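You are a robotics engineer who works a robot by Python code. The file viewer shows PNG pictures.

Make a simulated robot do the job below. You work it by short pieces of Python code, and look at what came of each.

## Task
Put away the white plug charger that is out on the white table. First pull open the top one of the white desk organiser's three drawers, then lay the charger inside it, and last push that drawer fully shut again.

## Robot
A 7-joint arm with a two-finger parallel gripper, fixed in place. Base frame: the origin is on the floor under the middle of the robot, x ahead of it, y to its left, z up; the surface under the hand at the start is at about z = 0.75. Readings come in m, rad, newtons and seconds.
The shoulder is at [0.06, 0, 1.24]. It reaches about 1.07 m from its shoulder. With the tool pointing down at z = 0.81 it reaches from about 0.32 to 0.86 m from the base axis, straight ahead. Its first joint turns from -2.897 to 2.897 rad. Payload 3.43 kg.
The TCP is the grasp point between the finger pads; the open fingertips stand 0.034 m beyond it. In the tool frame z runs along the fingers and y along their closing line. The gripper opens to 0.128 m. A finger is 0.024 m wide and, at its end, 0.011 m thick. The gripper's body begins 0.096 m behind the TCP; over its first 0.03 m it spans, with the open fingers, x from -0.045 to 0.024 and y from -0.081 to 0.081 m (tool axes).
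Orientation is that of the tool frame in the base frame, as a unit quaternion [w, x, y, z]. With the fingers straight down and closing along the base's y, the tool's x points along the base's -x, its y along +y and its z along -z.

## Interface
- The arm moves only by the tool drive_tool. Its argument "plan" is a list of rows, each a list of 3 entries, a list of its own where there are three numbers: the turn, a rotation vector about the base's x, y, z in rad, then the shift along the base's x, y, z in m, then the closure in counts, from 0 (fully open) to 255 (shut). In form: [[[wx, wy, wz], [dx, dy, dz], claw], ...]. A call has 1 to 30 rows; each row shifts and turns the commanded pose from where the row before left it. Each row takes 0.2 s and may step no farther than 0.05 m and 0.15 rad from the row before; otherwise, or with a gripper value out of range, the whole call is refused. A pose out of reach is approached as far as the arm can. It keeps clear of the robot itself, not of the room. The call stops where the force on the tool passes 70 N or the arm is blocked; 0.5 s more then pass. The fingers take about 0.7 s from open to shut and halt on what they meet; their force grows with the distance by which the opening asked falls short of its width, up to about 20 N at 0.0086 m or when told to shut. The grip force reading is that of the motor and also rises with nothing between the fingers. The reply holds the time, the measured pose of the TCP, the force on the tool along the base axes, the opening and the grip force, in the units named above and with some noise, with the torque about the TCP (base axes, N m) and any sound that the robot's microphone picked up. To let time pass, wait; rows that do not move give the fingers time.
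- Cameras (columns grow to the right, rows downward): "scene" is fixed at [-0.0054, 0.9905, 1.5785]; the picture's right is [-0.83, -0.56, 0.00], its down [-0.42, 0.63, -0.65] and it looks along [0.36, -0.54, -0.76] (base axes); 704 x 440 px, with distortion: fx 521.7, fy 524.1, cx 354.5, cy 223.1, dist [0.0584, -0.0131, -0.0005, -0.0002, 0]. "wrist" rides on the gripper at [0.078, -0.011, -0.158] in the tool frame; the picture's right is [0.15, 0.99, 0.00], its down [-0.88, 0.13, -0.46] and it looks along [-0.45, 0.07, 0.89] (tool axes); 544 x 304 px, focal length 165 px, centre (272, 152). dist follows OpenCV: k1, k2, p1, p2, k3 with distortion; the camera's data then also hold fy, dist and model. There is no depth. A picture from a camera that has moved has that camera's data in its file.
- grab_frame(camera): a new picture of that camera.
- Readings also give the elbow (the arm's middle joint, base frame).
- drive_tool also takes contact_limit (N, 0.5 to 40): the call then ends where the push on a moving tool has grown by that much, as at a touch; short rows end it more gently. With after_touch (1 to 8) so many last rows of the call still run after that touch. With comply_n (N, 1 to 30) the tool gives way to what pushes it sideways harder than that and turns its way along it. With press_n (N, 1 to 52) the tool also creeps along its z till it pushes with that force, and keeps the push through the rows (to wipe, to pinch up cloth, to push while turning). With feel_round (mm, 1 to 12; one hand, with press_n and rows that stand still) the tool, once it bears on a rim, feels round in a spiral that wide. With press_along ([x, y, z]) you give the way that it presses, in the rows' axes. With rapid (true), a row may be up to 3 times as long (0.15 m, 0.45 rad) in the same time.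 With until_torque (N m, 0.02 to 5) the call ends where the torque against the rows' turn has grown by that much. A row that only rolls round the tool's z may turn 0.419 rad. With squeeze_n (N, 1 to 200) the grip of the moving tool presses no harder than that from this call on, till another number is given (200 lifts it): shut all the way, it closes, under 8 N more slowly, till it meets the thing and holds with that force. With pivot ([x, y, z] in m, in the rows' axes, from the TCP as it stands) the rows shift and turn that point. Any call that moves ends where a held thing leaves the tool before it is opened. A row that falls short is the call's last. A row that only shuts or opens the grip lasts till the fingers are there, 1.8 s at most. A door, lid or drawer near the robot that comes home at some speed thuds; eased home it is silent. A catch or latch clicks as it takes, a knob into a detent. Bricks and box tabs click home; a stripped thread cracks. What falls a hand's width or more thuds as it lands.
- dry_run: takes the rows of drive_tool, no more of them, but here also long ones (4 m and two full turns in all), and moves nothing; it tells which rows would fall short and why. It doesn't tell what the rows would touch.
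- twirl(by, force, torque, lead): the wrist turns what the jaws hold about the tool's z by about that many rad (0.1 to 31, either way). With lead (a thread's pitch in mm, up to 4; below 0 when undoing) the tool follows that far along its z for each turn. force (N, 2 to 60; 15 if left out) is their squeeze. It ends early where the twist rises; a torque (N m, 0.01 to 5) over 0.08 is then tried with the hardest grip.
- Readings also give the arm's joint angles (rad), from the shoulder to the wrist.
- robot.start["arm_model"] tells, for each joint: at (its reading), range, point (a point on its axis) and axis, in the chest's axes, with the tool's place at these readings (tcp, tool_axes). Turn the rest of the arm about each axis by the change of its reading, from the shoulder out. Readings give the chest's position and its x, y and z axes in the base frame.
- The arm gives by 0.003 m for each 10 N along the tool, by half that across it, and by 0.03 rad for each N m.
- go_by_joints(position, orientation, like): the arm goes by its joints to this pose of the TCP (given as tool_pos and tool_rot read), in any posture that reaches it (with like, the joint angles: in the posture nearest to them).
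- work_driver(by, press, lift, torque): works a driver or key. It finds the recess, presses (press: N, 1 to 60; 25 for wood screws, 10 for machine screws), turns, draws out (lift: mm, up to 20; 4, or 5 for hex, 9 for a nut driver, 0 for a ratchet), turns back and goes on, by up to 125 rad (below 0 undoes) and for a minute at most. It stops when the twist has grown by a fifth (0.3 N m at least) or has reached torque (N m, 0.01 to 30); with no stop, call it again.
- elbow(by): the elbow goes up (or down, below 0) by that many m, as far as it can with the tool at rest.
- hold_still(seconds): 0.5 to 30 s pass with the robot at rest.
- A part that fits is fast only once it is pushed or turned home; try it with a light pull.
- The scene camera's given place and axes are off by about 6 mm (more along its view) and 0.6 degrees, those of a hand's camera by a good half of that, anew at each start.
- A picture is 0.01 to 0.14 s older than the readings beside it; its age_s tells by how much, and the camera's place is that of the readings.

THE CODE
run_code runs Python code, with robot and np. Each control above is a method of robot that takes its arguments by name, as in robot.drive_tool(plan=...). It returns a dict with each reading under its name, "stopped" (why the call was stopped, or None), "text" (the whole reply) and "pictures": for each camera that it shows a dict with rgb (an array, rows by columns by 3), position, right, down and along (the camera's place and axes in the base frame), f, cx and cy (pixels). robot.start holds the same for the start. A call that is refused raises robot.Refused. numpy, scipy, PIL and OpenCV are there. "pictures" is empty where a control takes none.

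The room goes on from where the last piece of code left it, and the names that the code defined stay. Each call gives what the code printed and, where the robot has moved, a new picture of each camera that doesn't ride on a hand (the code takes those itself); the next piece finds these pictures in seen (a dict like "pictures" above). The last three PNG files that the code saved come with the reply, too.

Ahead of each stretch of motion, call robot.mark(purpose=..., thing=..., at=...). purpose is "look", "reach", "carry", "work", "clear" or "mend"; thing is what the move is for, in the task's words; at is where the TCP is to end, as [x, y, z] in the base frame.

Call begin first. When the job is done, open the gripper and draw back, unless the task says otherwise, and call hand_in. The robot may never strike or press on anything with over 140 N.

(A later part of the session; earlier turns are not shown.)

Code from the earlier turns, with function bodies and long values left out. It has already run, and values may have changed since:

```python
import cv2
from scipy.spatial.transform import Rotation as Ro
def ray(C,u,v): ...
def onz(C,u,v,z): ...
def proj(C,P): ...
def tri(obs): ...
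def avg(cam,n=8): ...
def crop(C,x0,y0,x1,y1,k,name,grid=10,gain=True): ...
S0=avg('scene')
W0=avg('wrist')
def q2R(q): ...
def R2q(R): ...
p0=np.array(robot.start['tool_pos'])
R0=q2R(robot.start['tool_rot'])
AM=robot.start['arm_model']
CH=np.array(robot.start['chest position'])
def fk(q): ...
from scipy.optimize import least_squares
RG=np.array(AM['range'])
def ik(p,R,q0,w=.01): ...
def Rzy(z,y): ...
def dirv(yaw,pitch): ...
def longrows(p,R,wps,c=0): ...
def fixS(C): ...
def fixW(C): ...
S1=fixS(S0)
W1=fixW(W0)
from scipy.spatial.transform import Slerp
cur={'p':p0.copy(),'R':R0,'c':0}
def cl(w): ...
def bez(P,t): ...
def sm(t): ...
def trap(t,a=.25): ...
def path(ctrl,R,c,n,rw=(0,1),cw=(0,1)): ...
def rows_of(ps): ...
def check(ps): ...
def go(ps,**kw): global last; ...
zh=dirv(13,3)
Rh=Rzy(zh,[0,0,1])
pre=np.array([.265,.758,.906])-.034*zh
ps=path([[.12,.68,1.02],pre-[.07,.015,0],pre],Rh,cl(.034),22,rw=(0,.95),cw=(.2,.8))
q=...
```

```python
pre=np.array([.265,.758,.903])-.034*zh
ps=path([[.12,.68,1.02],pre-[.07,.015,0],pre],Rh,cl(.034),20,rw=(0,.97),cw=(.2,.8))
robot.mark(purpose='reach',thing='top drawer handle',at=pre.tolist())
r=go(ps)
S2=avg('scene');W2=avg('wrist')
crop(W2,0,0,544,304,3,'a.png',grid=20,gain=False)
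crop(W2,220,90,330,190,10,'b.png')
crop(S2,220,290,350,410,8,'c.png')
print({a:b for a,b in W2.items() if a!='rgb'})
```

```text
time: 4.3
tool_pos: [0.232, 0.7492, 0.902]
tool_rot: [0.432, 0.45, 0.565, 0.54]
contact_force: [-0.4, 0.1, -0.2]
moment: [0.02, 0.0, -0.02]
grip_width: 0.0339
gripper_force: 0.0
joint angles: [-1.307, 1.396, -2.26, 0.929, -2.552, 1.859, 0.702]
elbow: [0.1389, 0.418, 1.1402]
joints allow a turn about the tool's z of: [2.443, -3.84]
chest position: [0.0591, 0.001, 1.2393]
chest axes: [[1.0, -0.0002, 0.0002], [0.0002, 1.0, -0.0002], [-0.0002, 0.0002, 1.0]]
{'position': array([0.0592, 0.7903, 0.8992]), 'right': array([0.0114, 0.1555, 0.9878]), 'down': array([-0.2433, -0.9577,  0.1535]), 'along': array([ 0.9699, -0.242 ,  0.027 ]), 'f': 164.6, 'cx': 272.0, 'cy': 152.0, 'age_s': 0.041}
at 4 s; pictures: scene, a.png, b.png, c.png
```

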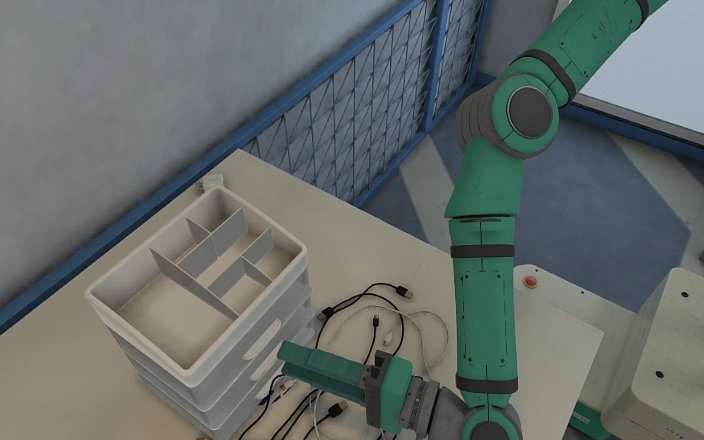

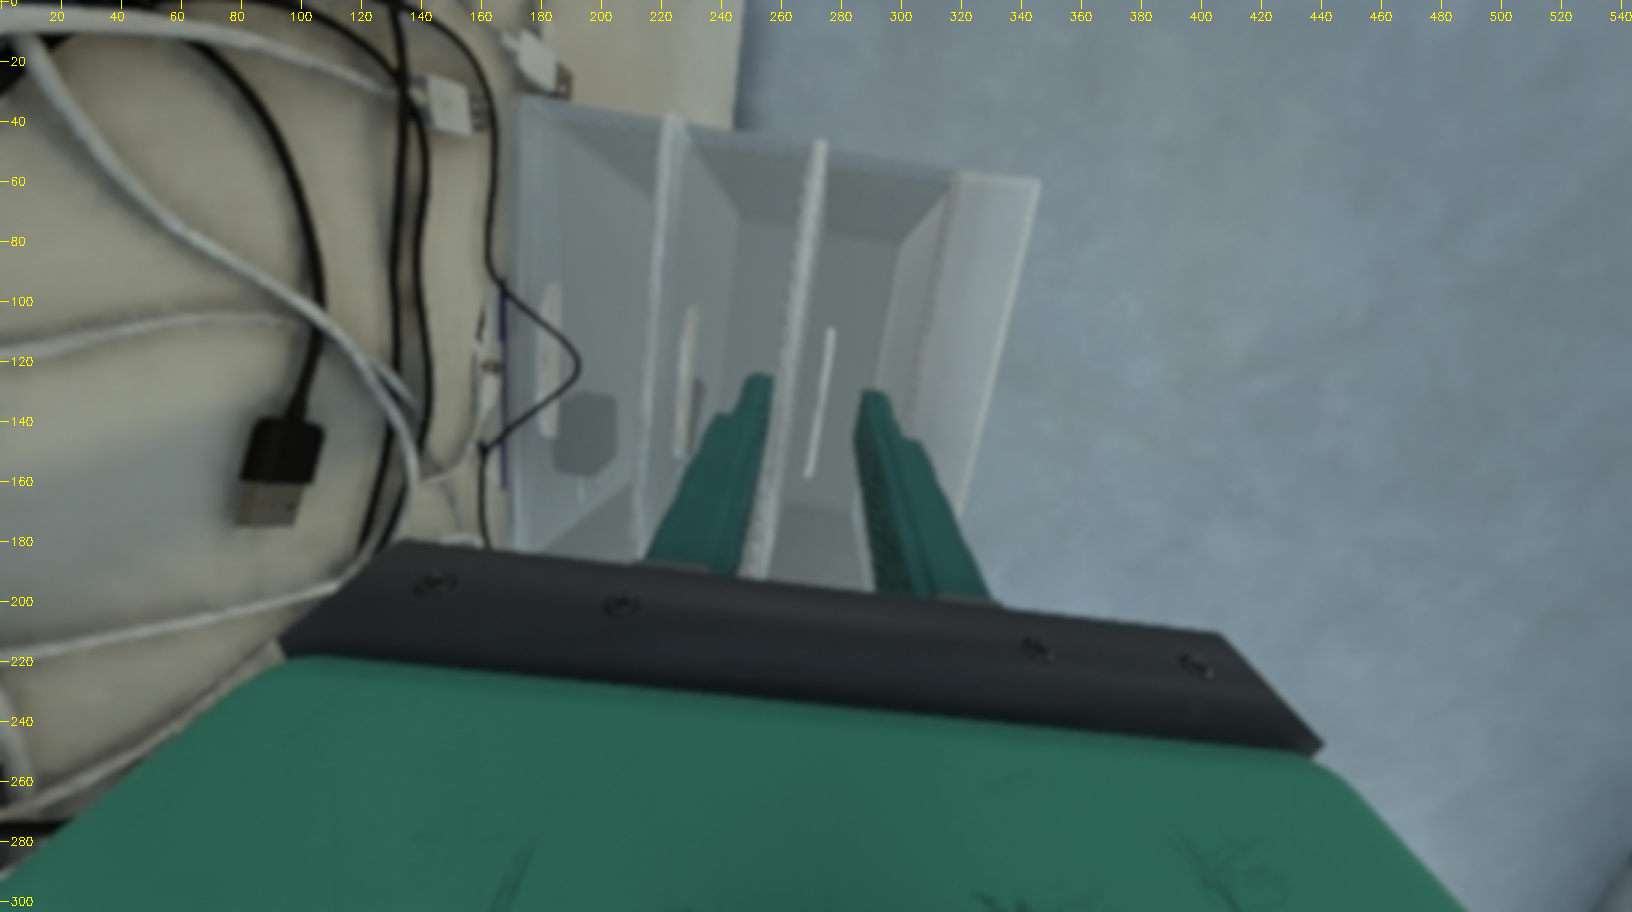

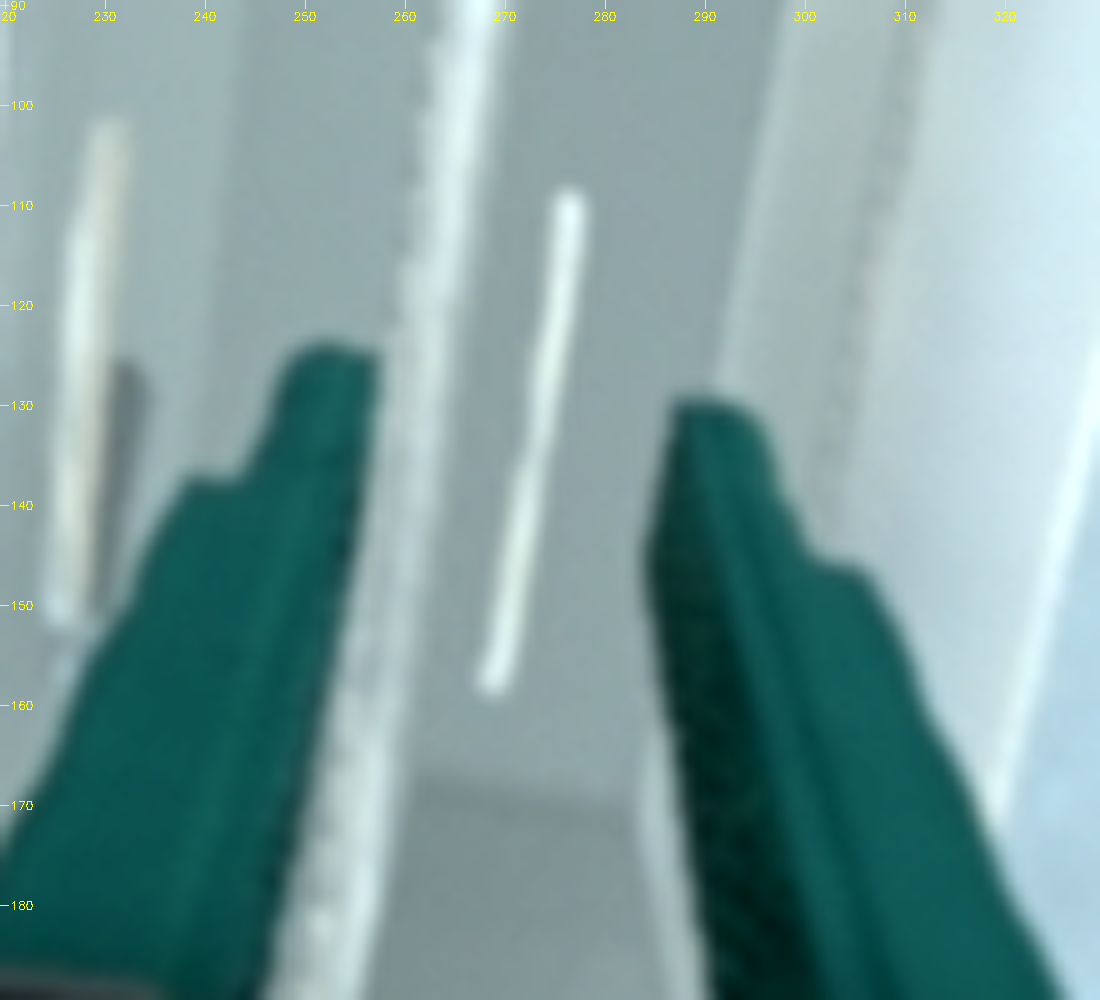

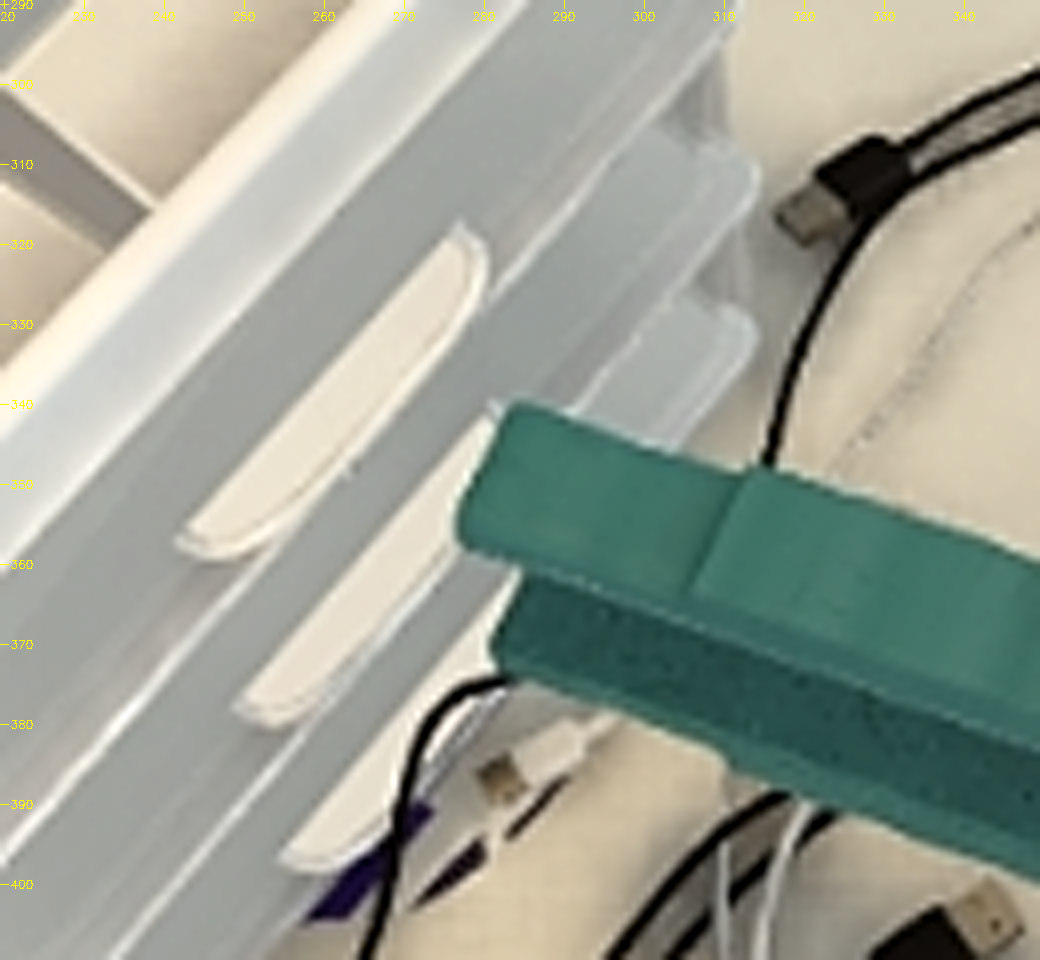

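```python
p=np.array(r['tool_pos']);R=q2R(r['tool_rot'])
for sy in (1,-1):
    pts=[p+R.apply([sx*.012,sy*yy,.034]) for sx in (1,-1) for yy in (.017,.028)]
    print(proj(S2,pts).round(1).tolist(),proj(W2,pts).round(1).tolist())
crop(W2,120,0,210,60,12,'a.png')
crop(W0,350,110,440,170,12,'b.png')
print(onz(W2,143,25,.75),onz(W2,157,44,.75),onz(W2,155,27,.75),onz(W2,172,12,.75),onz(W2,188,30,.75))
print(onz(W0,410,140,.75),onz(W0,421,141,.75))
for S_,W_ in ((S2,W2),(fixS(S2),fixW(W2))):
    print(tri([(S_,276.8,317.5),(W_,270.2,159)]))
    print(tri([(S_,241.6,357),(W_,278,108.7)]))
```

```text
[[281.3, 355.2], [280.2, 351.3], [289.0, 340.2], [287.9, 336.2]] [[285.8, 130.9], [294.5, 132.2], [282.4, 148.2], [290.6, 149.3]]
[[284.8, 366.7], [285.8, 370.3], [292.1, 352.0], [293.1, 355.7]] [[258.4, 127.0], [249.4, 125.7], [256.4, 144.7], [247.9, 143.5]]
[0.2572 0.8549 0.75  ] [0.2783 0.8445 0.75  ] [0.2753 0.8609 0.75  ] [0.3073 0.8917 0.75  ] [0.3482 0.8884 0.75  ]
[0.1499 1.034  0.75  ] [0.1479 1.0728 0.75  ]
(array([0.3114, 0.7184, 0.9045]), [array([ 1.5, -1.3]), array([-0.1, -1.8])])
(array([0.313 , 0.7954, 0.9044]), [array([ 0.6, -0.8]), array([-0.1, -0.9])])
(array([0.3156, 0.7155, 0.9048]), [array([ 1.5, -1.3]), array([-0.1, -1.8])])
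(array([0.3169, 0.7935, 0.9049]), [array([ 0.4, -0.5]), array([-0. , -0.5])])
at 4 s; pictures: a.png, b.png
```

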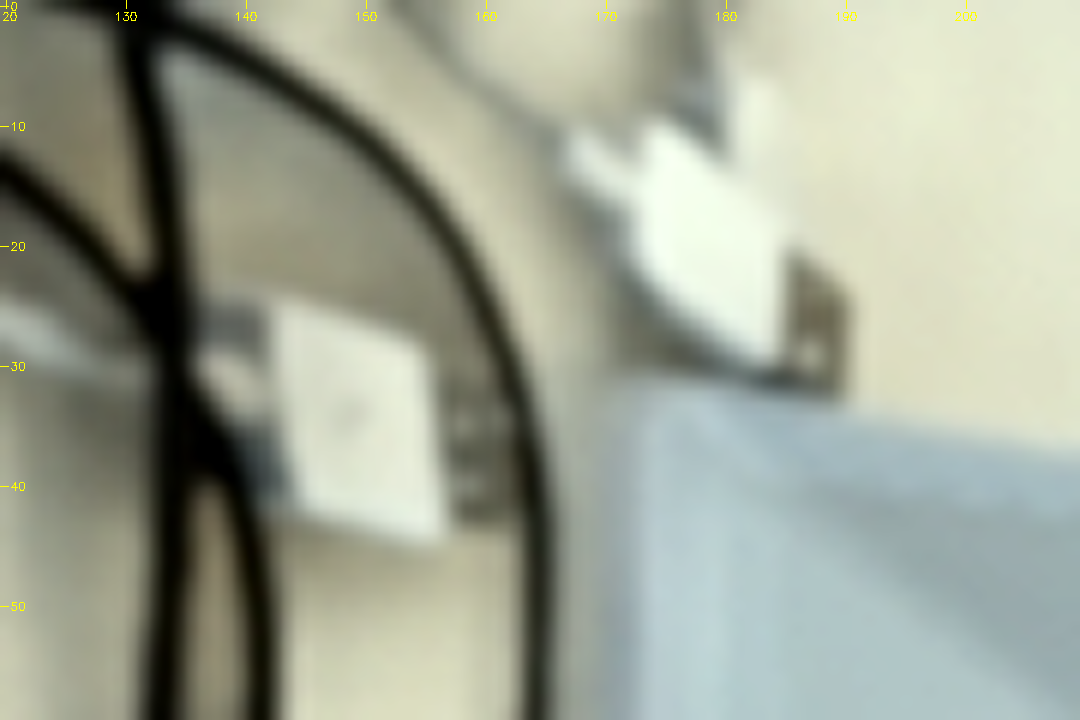

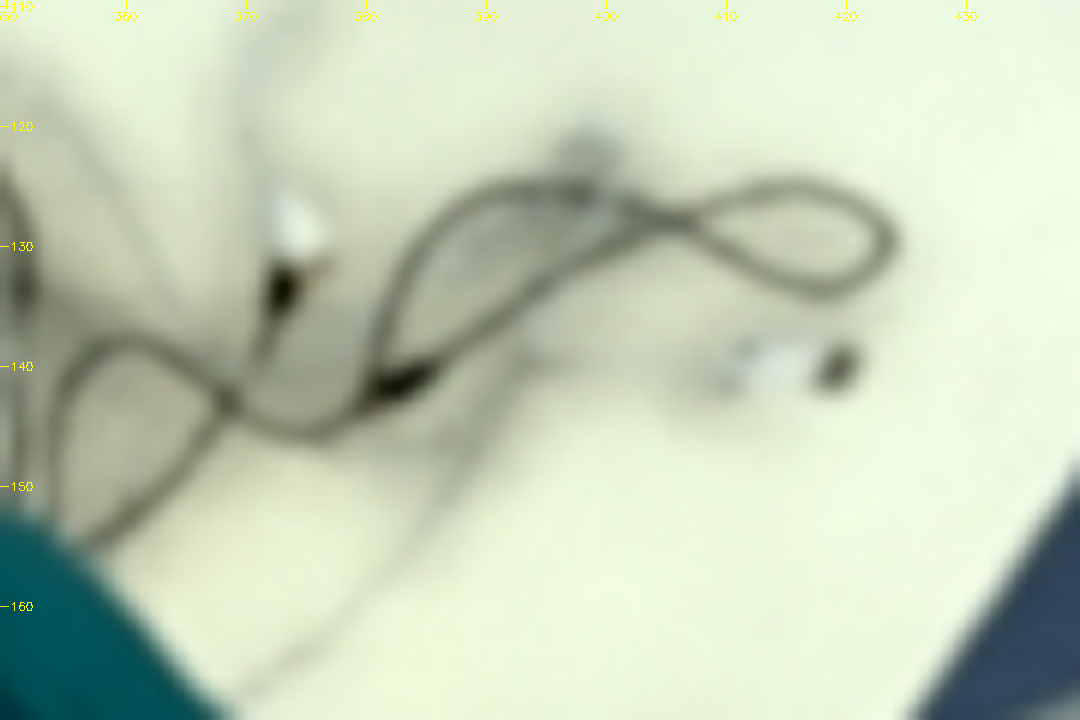

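```python
def off(C,du,dv): C=dict(C);C['cx']+=du;C['cy']+=dv;return C
S_=off(S2,-3.8,2.8);W_=off(W2,.3,-2)
a=tri([(S_,276.8,317.5),(W_,270.2,159)]);b=tri([(S_,241.6,357),(W_,278,108.7)]);print(a,b)
zt=(a[0][2]+b[0][2])/2
print([onz(S_,*p,zt) for p in [(276.8,317.5),(241.8,357),(280.3,323),(266,344),(247,359.5)]])
print([onz(S_,*p,zt-.003) for p in [(275.5,319),(243,355.3)]])
def onx(C,u,v,x):
    r=ray(C,u,v);p=np.array(C['position']);return p+r*(x-p[0])/r[0]
print('tab',onx(W_,273.3,133,.295),'rail',onx(W_,258,133,.31),onx(W_,263.5,133,.31),'top',onx(W_,305,133,.31),onx(W_,329,133,.31),'foot',onx(W_,169,125,.31))
print('rail corners',onz(S_,312,289.5,.885),onz(S_,205,411,.885),onz(S_,290,317,.885),onz(S_,220,396,.885))
```

```text
(array([0.3098, 0.7137, 0.9049]), [array([ 0.6, -0.5]), array([-0. , -0.7])]) (array([0.311 , 0.791 , 0.9048]), [array([-0.1,  0.1]), array([0. , 0.1])])
[array([0.31  , 0.7147, 0.9049]), array([0.3108, 0.7906, 0.9049]), array([0.2999, 0.7191, 0.9049]), array([0.2955, 0.7567, 0.9049]), array([0.3022, 0.7895, 0.9049])]
[array([0.3114, 0.7165, 0.9019]), array([0.3125, 0.7869, 0.9019])]
tab [0.295  0.7566 0.9033] rail [0.31   0.7508 0.8804] [0.31   0.7521 0.8887] top [0.31   0.7621 0.9514] [0.31   0.7678 0.9874] foot [0.31   0.7416 0.7446]
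rail corners [0.3049 0.6362 0.885 ] [0.3088 0.87   0.885 ] [0.3031 0.6948 0.885 ] [0.3063 0.8441 0.885 ]
at 4 s; pictures: none, as the robot has not moved
```

```python
zg=dirv(12,1.5);Rg=Rzy(zg,[0,0,1])
g=np.array([.3035,.7545,.9045])-.034*zg
robot.mark(purpose='reach',thing='top drawer handle',at=g.tolist())
ps=path([g],Rg,cl(.018),8,cw=(0,.6))
r=go(ps,contact_limit=3)
S3=avg('scene',4);W3=avg('wrist',4)
crop(W3,220,90,330,190,10,'b.png')
crop(S3,220,290,350,410,8,'c.png')
```

```text
time: 6.6
tool_pos: [0.2687, 0.7466, 0.9037]
tool_rot: [0.44, 0.45, 0.558, 0.541]
contact_force: [-1.4, 0.7, -0.5]
moment: [0.01, 0.04, 0.01]
grip_width: 0.0183
gripper_force: 0.4
joint angles: [-1.26, 1.4, -2.285, 0.934, -2.566, 1.836, 0.707]
elbow: [0.1598, 0.4119, 1.1427]
joints allow a turn about the tool's z of: [2.443, -3.84]
chest position: [0.0593, 0.001, 1.2393]
chest axes: [[1.0, 0.0, 0.0002], [0.0, 1.0, -0.0002], [-0.0002, 0.0002, 1.0]]
at 7 s; pictures: scene, b.png, c.png
```

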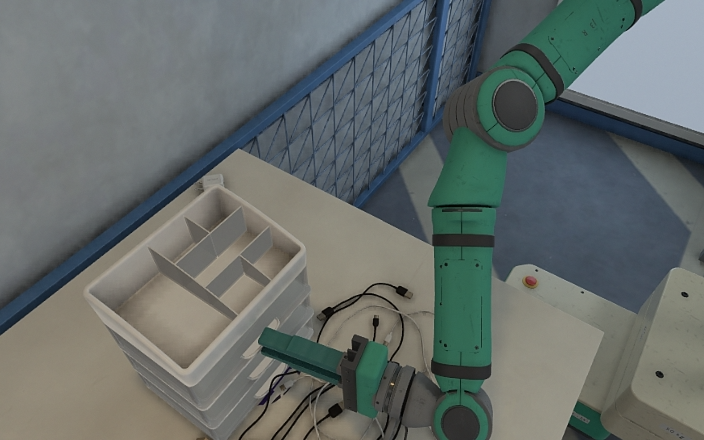

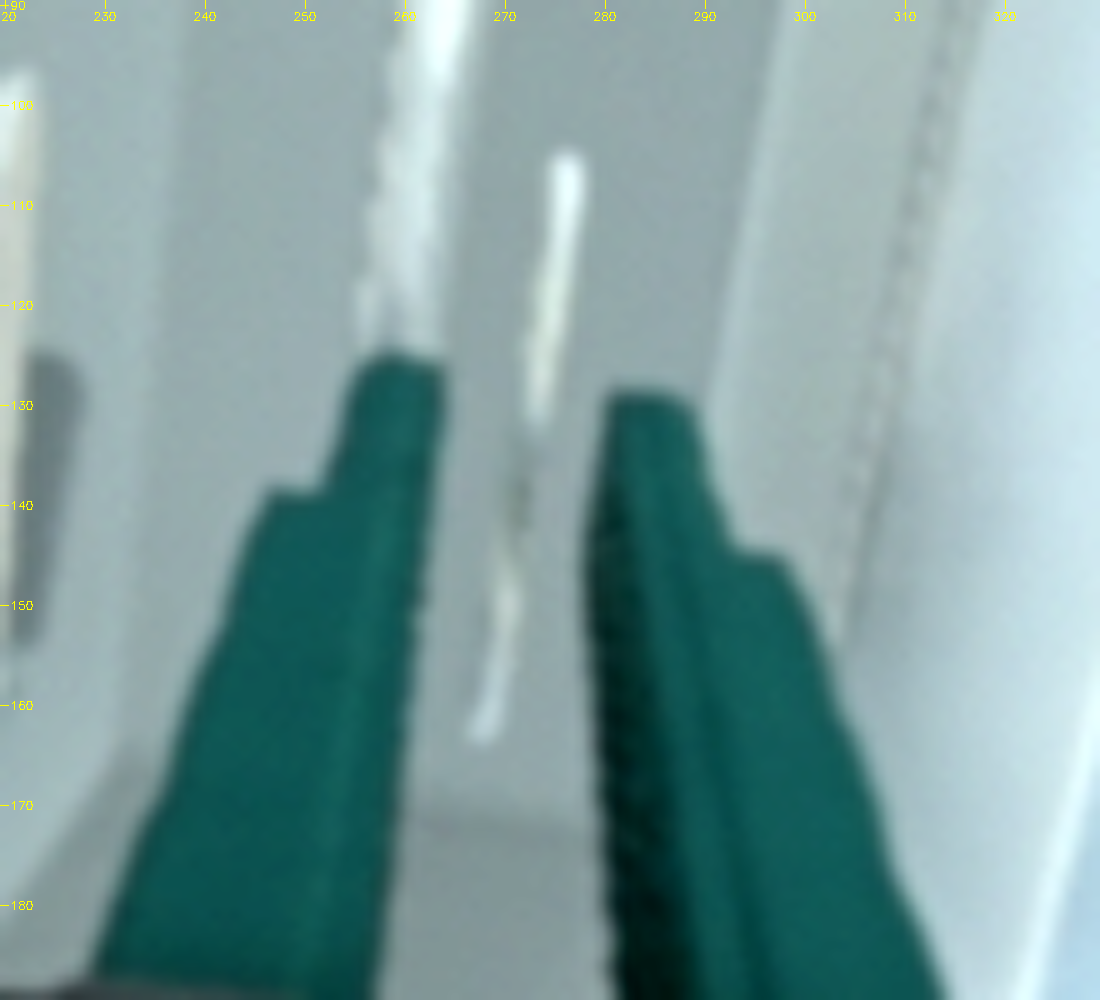

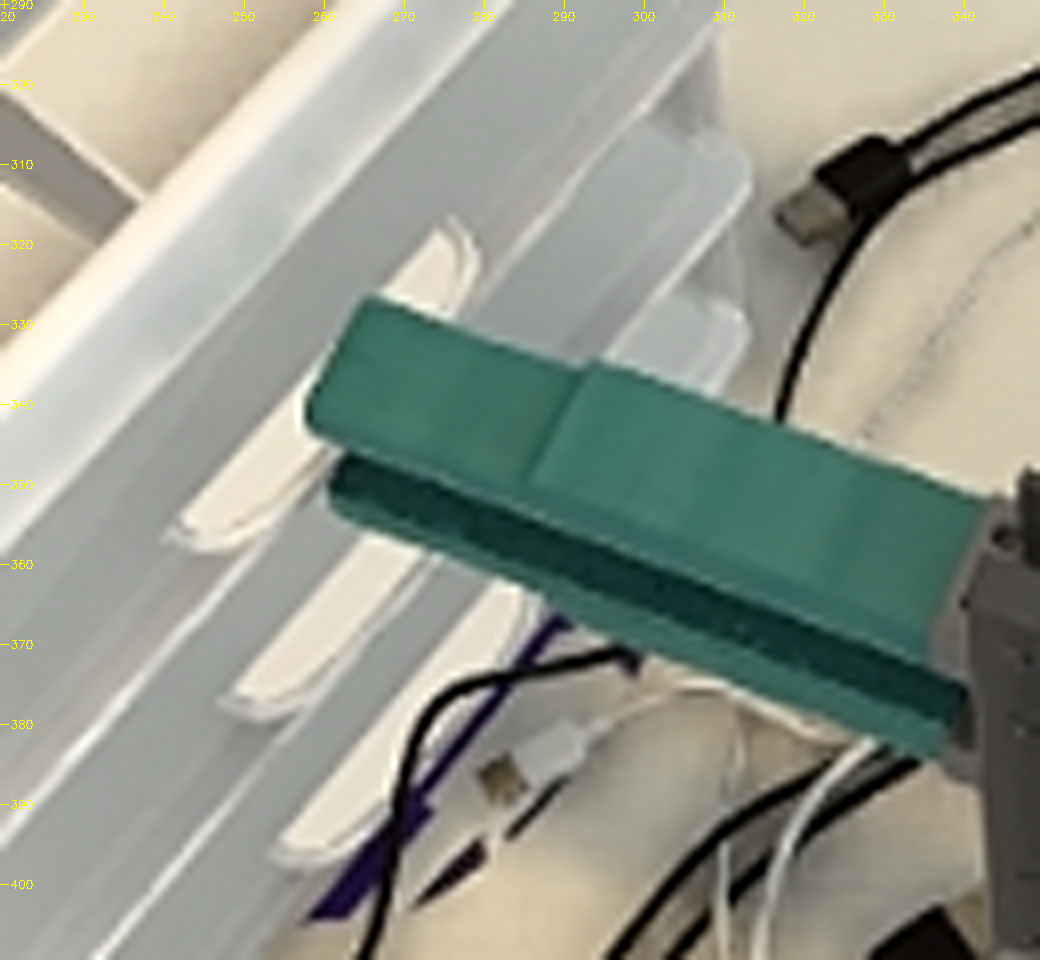

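```python
r=go([(cur['p'],cur['R'],255)])
print('---')
if r['grip_width']>0.0008:
    end=cur['p']+np.array([-.10,.001,0])
    robot.mark(purpose='work',thing='top drawer',at=end.tolist())
    st=cur['p'].copy()
    ps=[(st+(end-st)*t,cur['R'],255) for t in (.02,.06,.11,.16,.21,.25)]
    r=go(ps,contact_limit=5)
S4=avg('scene',4);W4=avg('wrist',4)
crop(W4,150,20,380,210,5,'b.png')
crop(S4,180,240,360,440,5,'c.png')
```

```text
time: 7.2
tool_pos: [0.269, 0.7474, 0.9048]
tool_rot: [0.439, 0.451, 0.556, 0.543]
contact_force: [0.3, 0.6, 3.0]
mean force: [-0.91, 0.03, 0.4]
moment: [0.06, -0.1, -0.03]
grip_width: 0.0027
gripper_force: 20.4
joint angles: [-1.262, 1.398, -2.286, 0.927, -2.569, 1.836, 0.709]
elbow: [0.1562, 0.4128, 1.1405]
joints allow a turn about the tool's z of: [2.443, -3.84]
chest position: [0.0591, 0.0009, 1.2393]
chest axes: [[1.0, -0.0001, 0.0001], [0.0001, 1.0, -0.0001], [-0.0001, 0.0001, 1.0]]
---
time: 8.9
tool_pos: [0.2448, 0.7468, 0.9029]
tool_rot: [0.439, 0.451, 0.556, 0.543]
contact_force: [-0.5, 1.4, 0.4]
moment: [0.03, -0.11, -0.05]
grip_width: 0.0027
gripper_force: 20.0
joint angles: [-1.299, 1.393, -2.276, 0.916, -2.559, 1.862, 0.707]
elbow: [0.1427, 0.4146, 1.1391]
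joints allow a turn about the tool's z of: [2.443, -3.84]
chest position: [0.0592, 0.001, 1.2393]
chest axes: [[1.0, -0.0001, 0.0001], [0.0001, 1.0, -0.0002], [-0.0001, 0.0002, 1.0]]
at 9 s; pictures: scene, b.png, c.png
```

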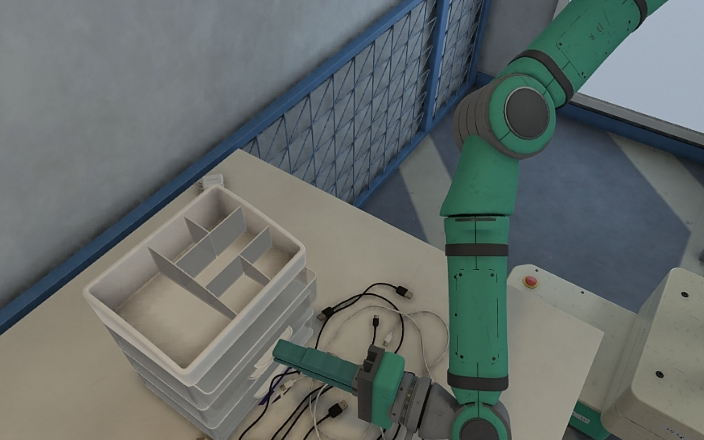

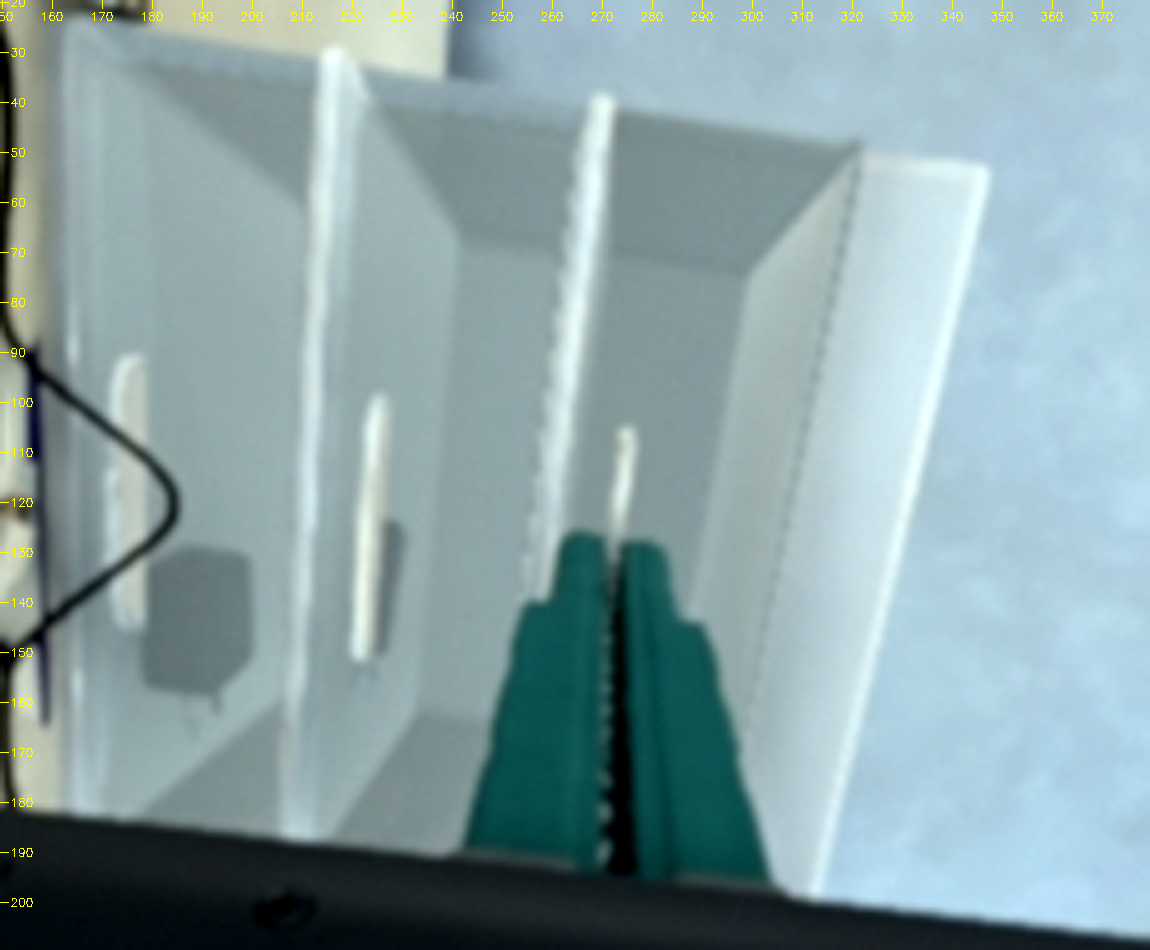

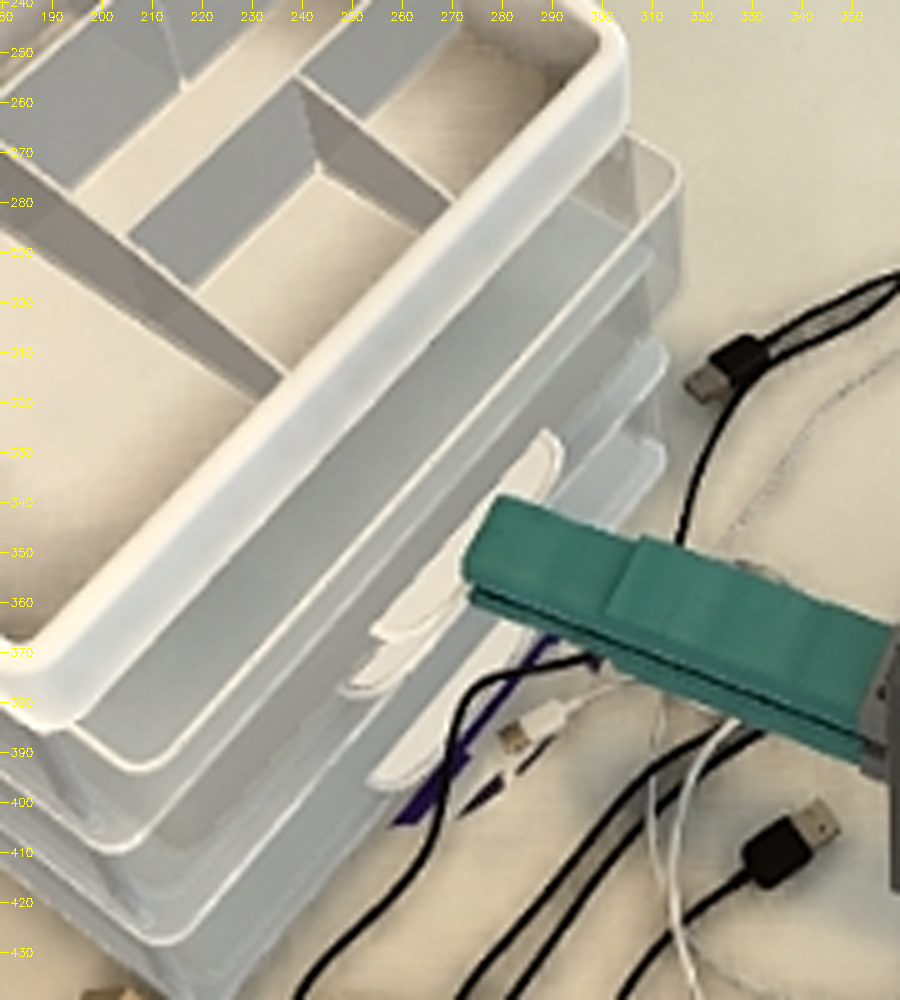

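```python
S_=off(S4,-3.8,2.8)
a,b=onz(S_,311,281.5,.95),onz(S_,216,388,.95);print(a,b,(b-a)[0]/(b-a)[1])
end=cur['p']+np.array([-.077,.0025,0.0003])
robot.mark(purpose='work',thing='top drawer',at=end.tolist())
st=cur['p'].copy()
ps=[(st+(end-st)*trap(i/18,.12),cur['R'],255) for i in range(1,19)]
r=go(ps,contact_limit=3.5)
S5=avg('scene',6);W5=avg('wrist',4)
crop(W5,150,20,380,210,5,'b.png')
crop(S5,170,230,400,440,5,'c.png')
```

```text
[0.2853 0.659  0.95  ] [0.2884 0.853  0.95  ] 0.01582510589640788
time: 10.5
tool_pos: [0.2335, 0.7482, 0.9047]
tool_rot: [0.441, 0.451, 0.554, 0.544]
contact_force: [0.6, 1.5, 1.2]
moment: [0.07, -0.09, -0.06]
grip_width: 0.0027
gripper_force: 19.7
joint angles: [-1.321, 1.386, -2.271, 0.902, -2.553, 1.873, 0.703]
elbow: [0.1318, 0.4169, 1.1331]
joints allow a turn about the tool's z of: [2.443, -3.84]
chest position: [0.0592, 0.001, 1.2393]
chest axes: [[1.0, -0.0001, 0.0001], [0.0001, 1.0, -0.0001], [-0.0001, 0.0001, 1.0]]
stopped in row 6: the force on the tool changed by as much as was asked; the commanded pose now lies on the row's line, as far along as the tool got
at 10 s; pictures: scene, b.png, c.png
```

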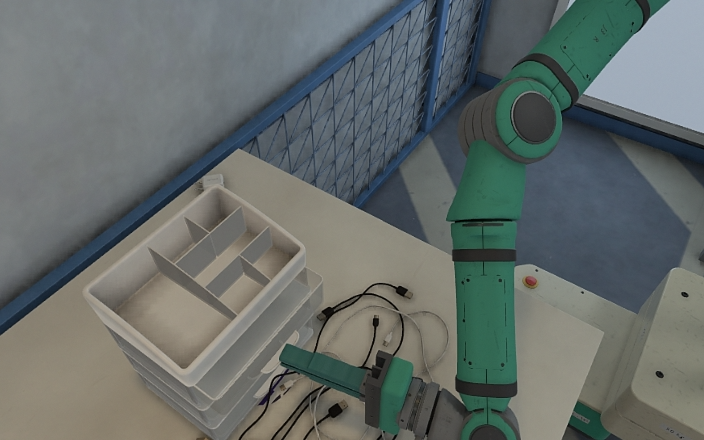

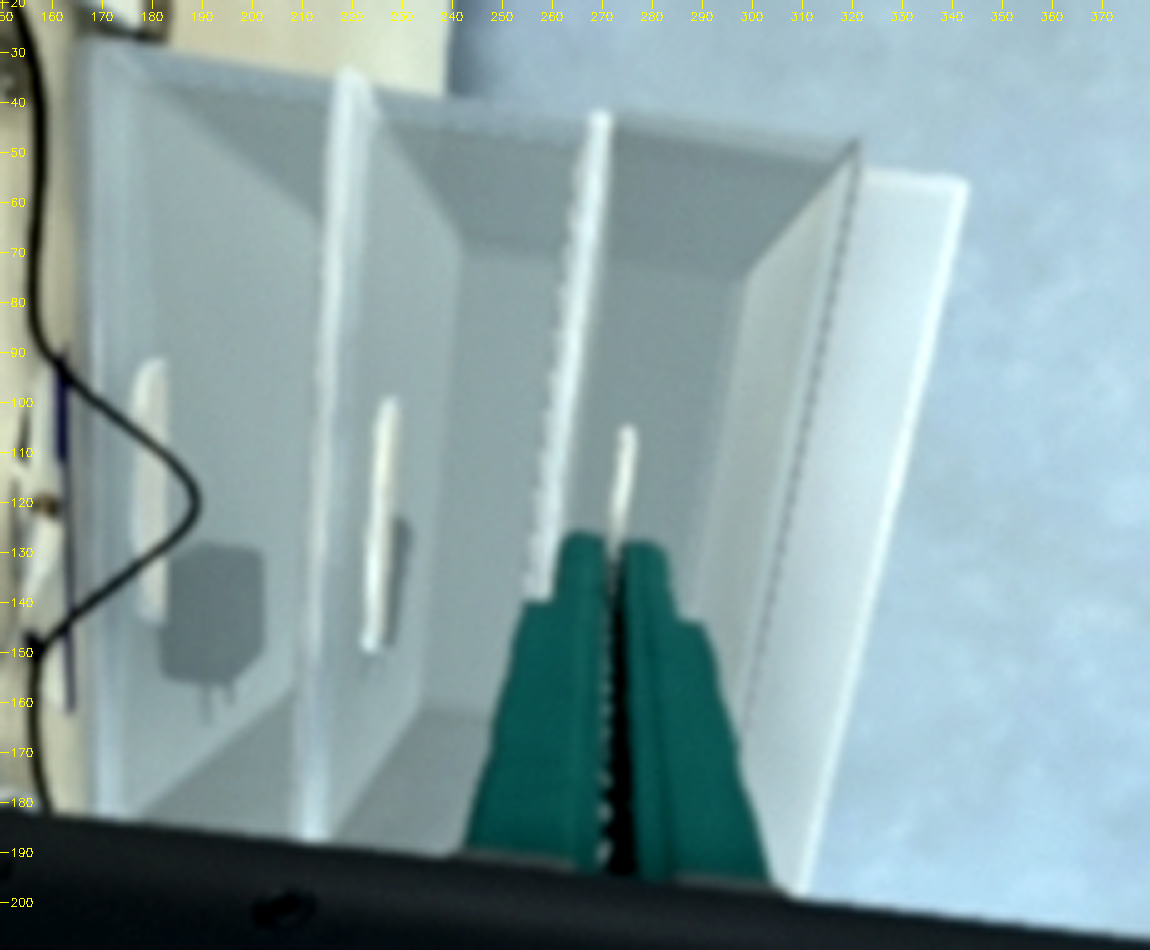

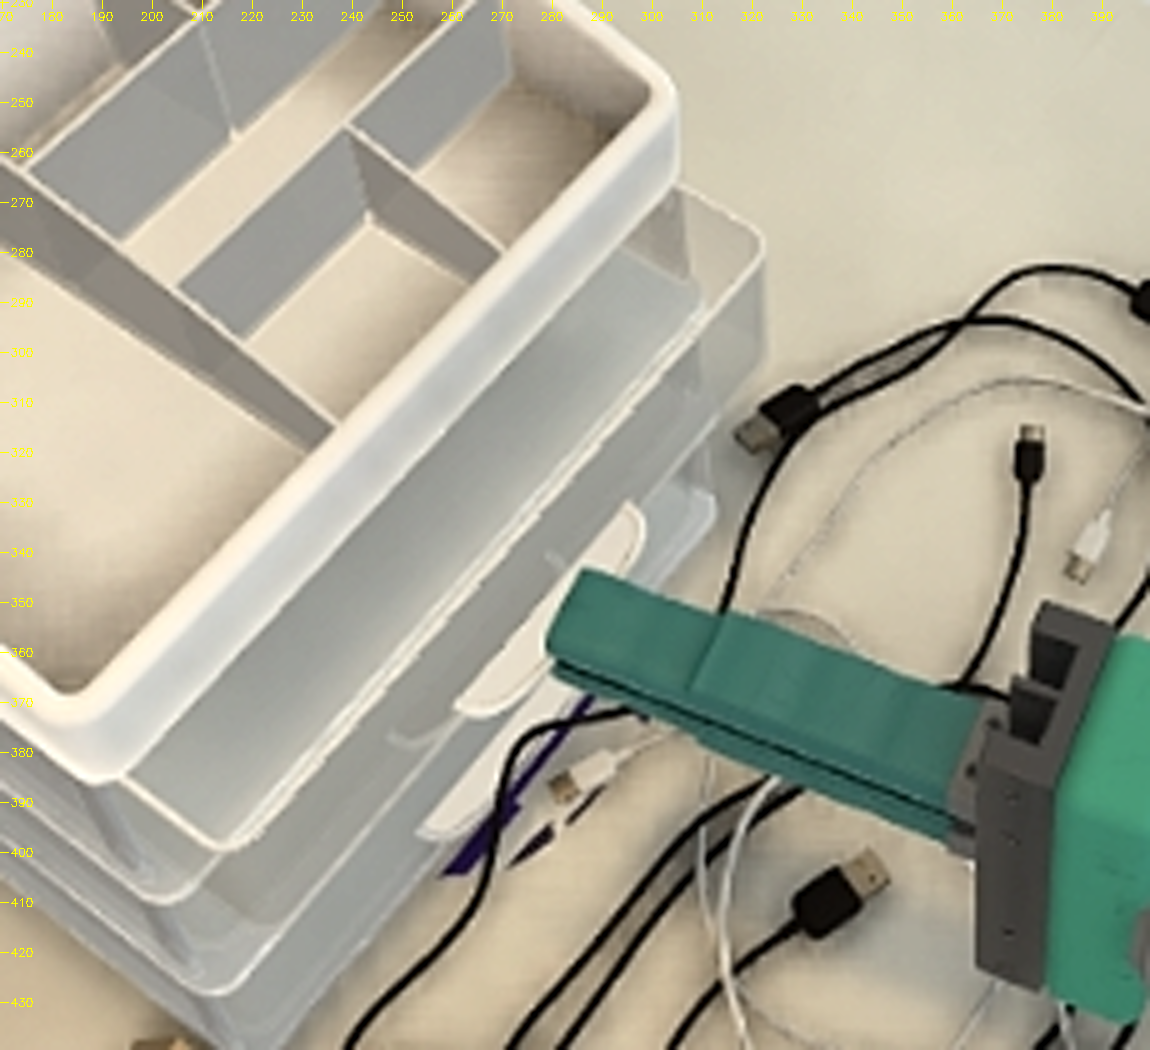

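```python
def shift(A,B,box=(130,205,270,300)):
    x0,y0,x1,y1=box
    a=cv2.cvtColor(A['rgb'],cv2.COLOR_RGB2GRAY)[y0:y1,x0:x1].astype(np.float32);b=cv2.cvtColor(B['rgb'],cv2.COLOR_RGB2GRAY)[y0:y1,x0:x1].astype(np.float32)
    return np.array(cv2.phaseCorrelate(a,b,cv2.createHanningWindow((x1-x0,y1-y0),cv2.CV_32F))[0])
print([shift(S0,s) for s in (S2,S3,S4,S5)])
st=cur['p'].copy();end=np.array([.168,.750,.904])
robot.mark(purpose='work',thing='top drawer',at=end.tolist())
ps=[(st+(end-st)*.35*i/5,cur['R'],255) for i in range(1,6)]
r=go(ps,comply_n=3)
S6=avg('scene',2);d=shift(S5,S6);print(d)
if np.linalg.norm(d)<1.5:
    st=cur['p'].copy();dd=np.array([end[0]-st[0],.0008,0])
    ps=[(st+dd*t,cur['R'],255) for t in (.11,.24,.37,.5,.63,.76,.88,.96,1)]
    r=go(ps,comply_n=3)
S6=avg('scene',6);W6=avg('wrist',4);print(shift(S5,S6))
crop(W6,150,20,380,210,5,'b.png')
crop(S6,170,230,400,440,5,'c.png')
```

```text
[array([-0.0033, -0.0683]), array([-0.8955, -0.6092]), array([-1.4825, -0.8721]), array([-1.5683, -0.8134])]
time: 11.9
tool_pos: [0.2106, 0.7487, 0.9047]
tool_rot: [0.441, 0.45, 0.554, 0.544]
contact_force: [1.1, -0.9, 3.3]
moment: [0.08, -0.13, -0.01]
grip_width: 0.0027
gripper_force: 20.5
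joint angles: [-1.36, 1.379, -2.26, 0.878, -2.543, 1.892, 0.698]
elbow: [0.1182, 0.4175, 1.1298]
joints allow a turn about the tool's z of: [2.443, -3.665]
chest position: [0.0591, 0.0009, 1.2393]
chest axes: [[1.0, -0.0001, 0.0002], [0.0001, 1.0, 0.0], [-0.0002, 0.0, 1.0]]
[-0.0108  0.0788]
time: 14.0
tool_pos: [0.1659, 0.7502, 0.9046]
tool_rot: [0.442, 0.451, 0.554, 0.542]
contact_force: [0.1, -0.9, 0.9]
moment: [0.06, -0.11, -0.21]
grip_width: 0.0027
gripper_force: 20.8
joint angles: [-1.435, 1.361, -2.239, 0.824, -2.522, 1.916, 0.682]
elbow: [0.0874, 0.421, 1.126]
joints allow a turn about the tool's z of: [2.443, -3.665]
chest position: [0.0591, 0.0009, 1.2393]
chest axes: [[1.0, -0.0001, 0.0002], [0.0001, 1.0, -0.0001], [-0.0002, 0.0001, 1.0]]
[0.0913 0.1044]
at 14 s; pictures: scene, b.png, c.png
```

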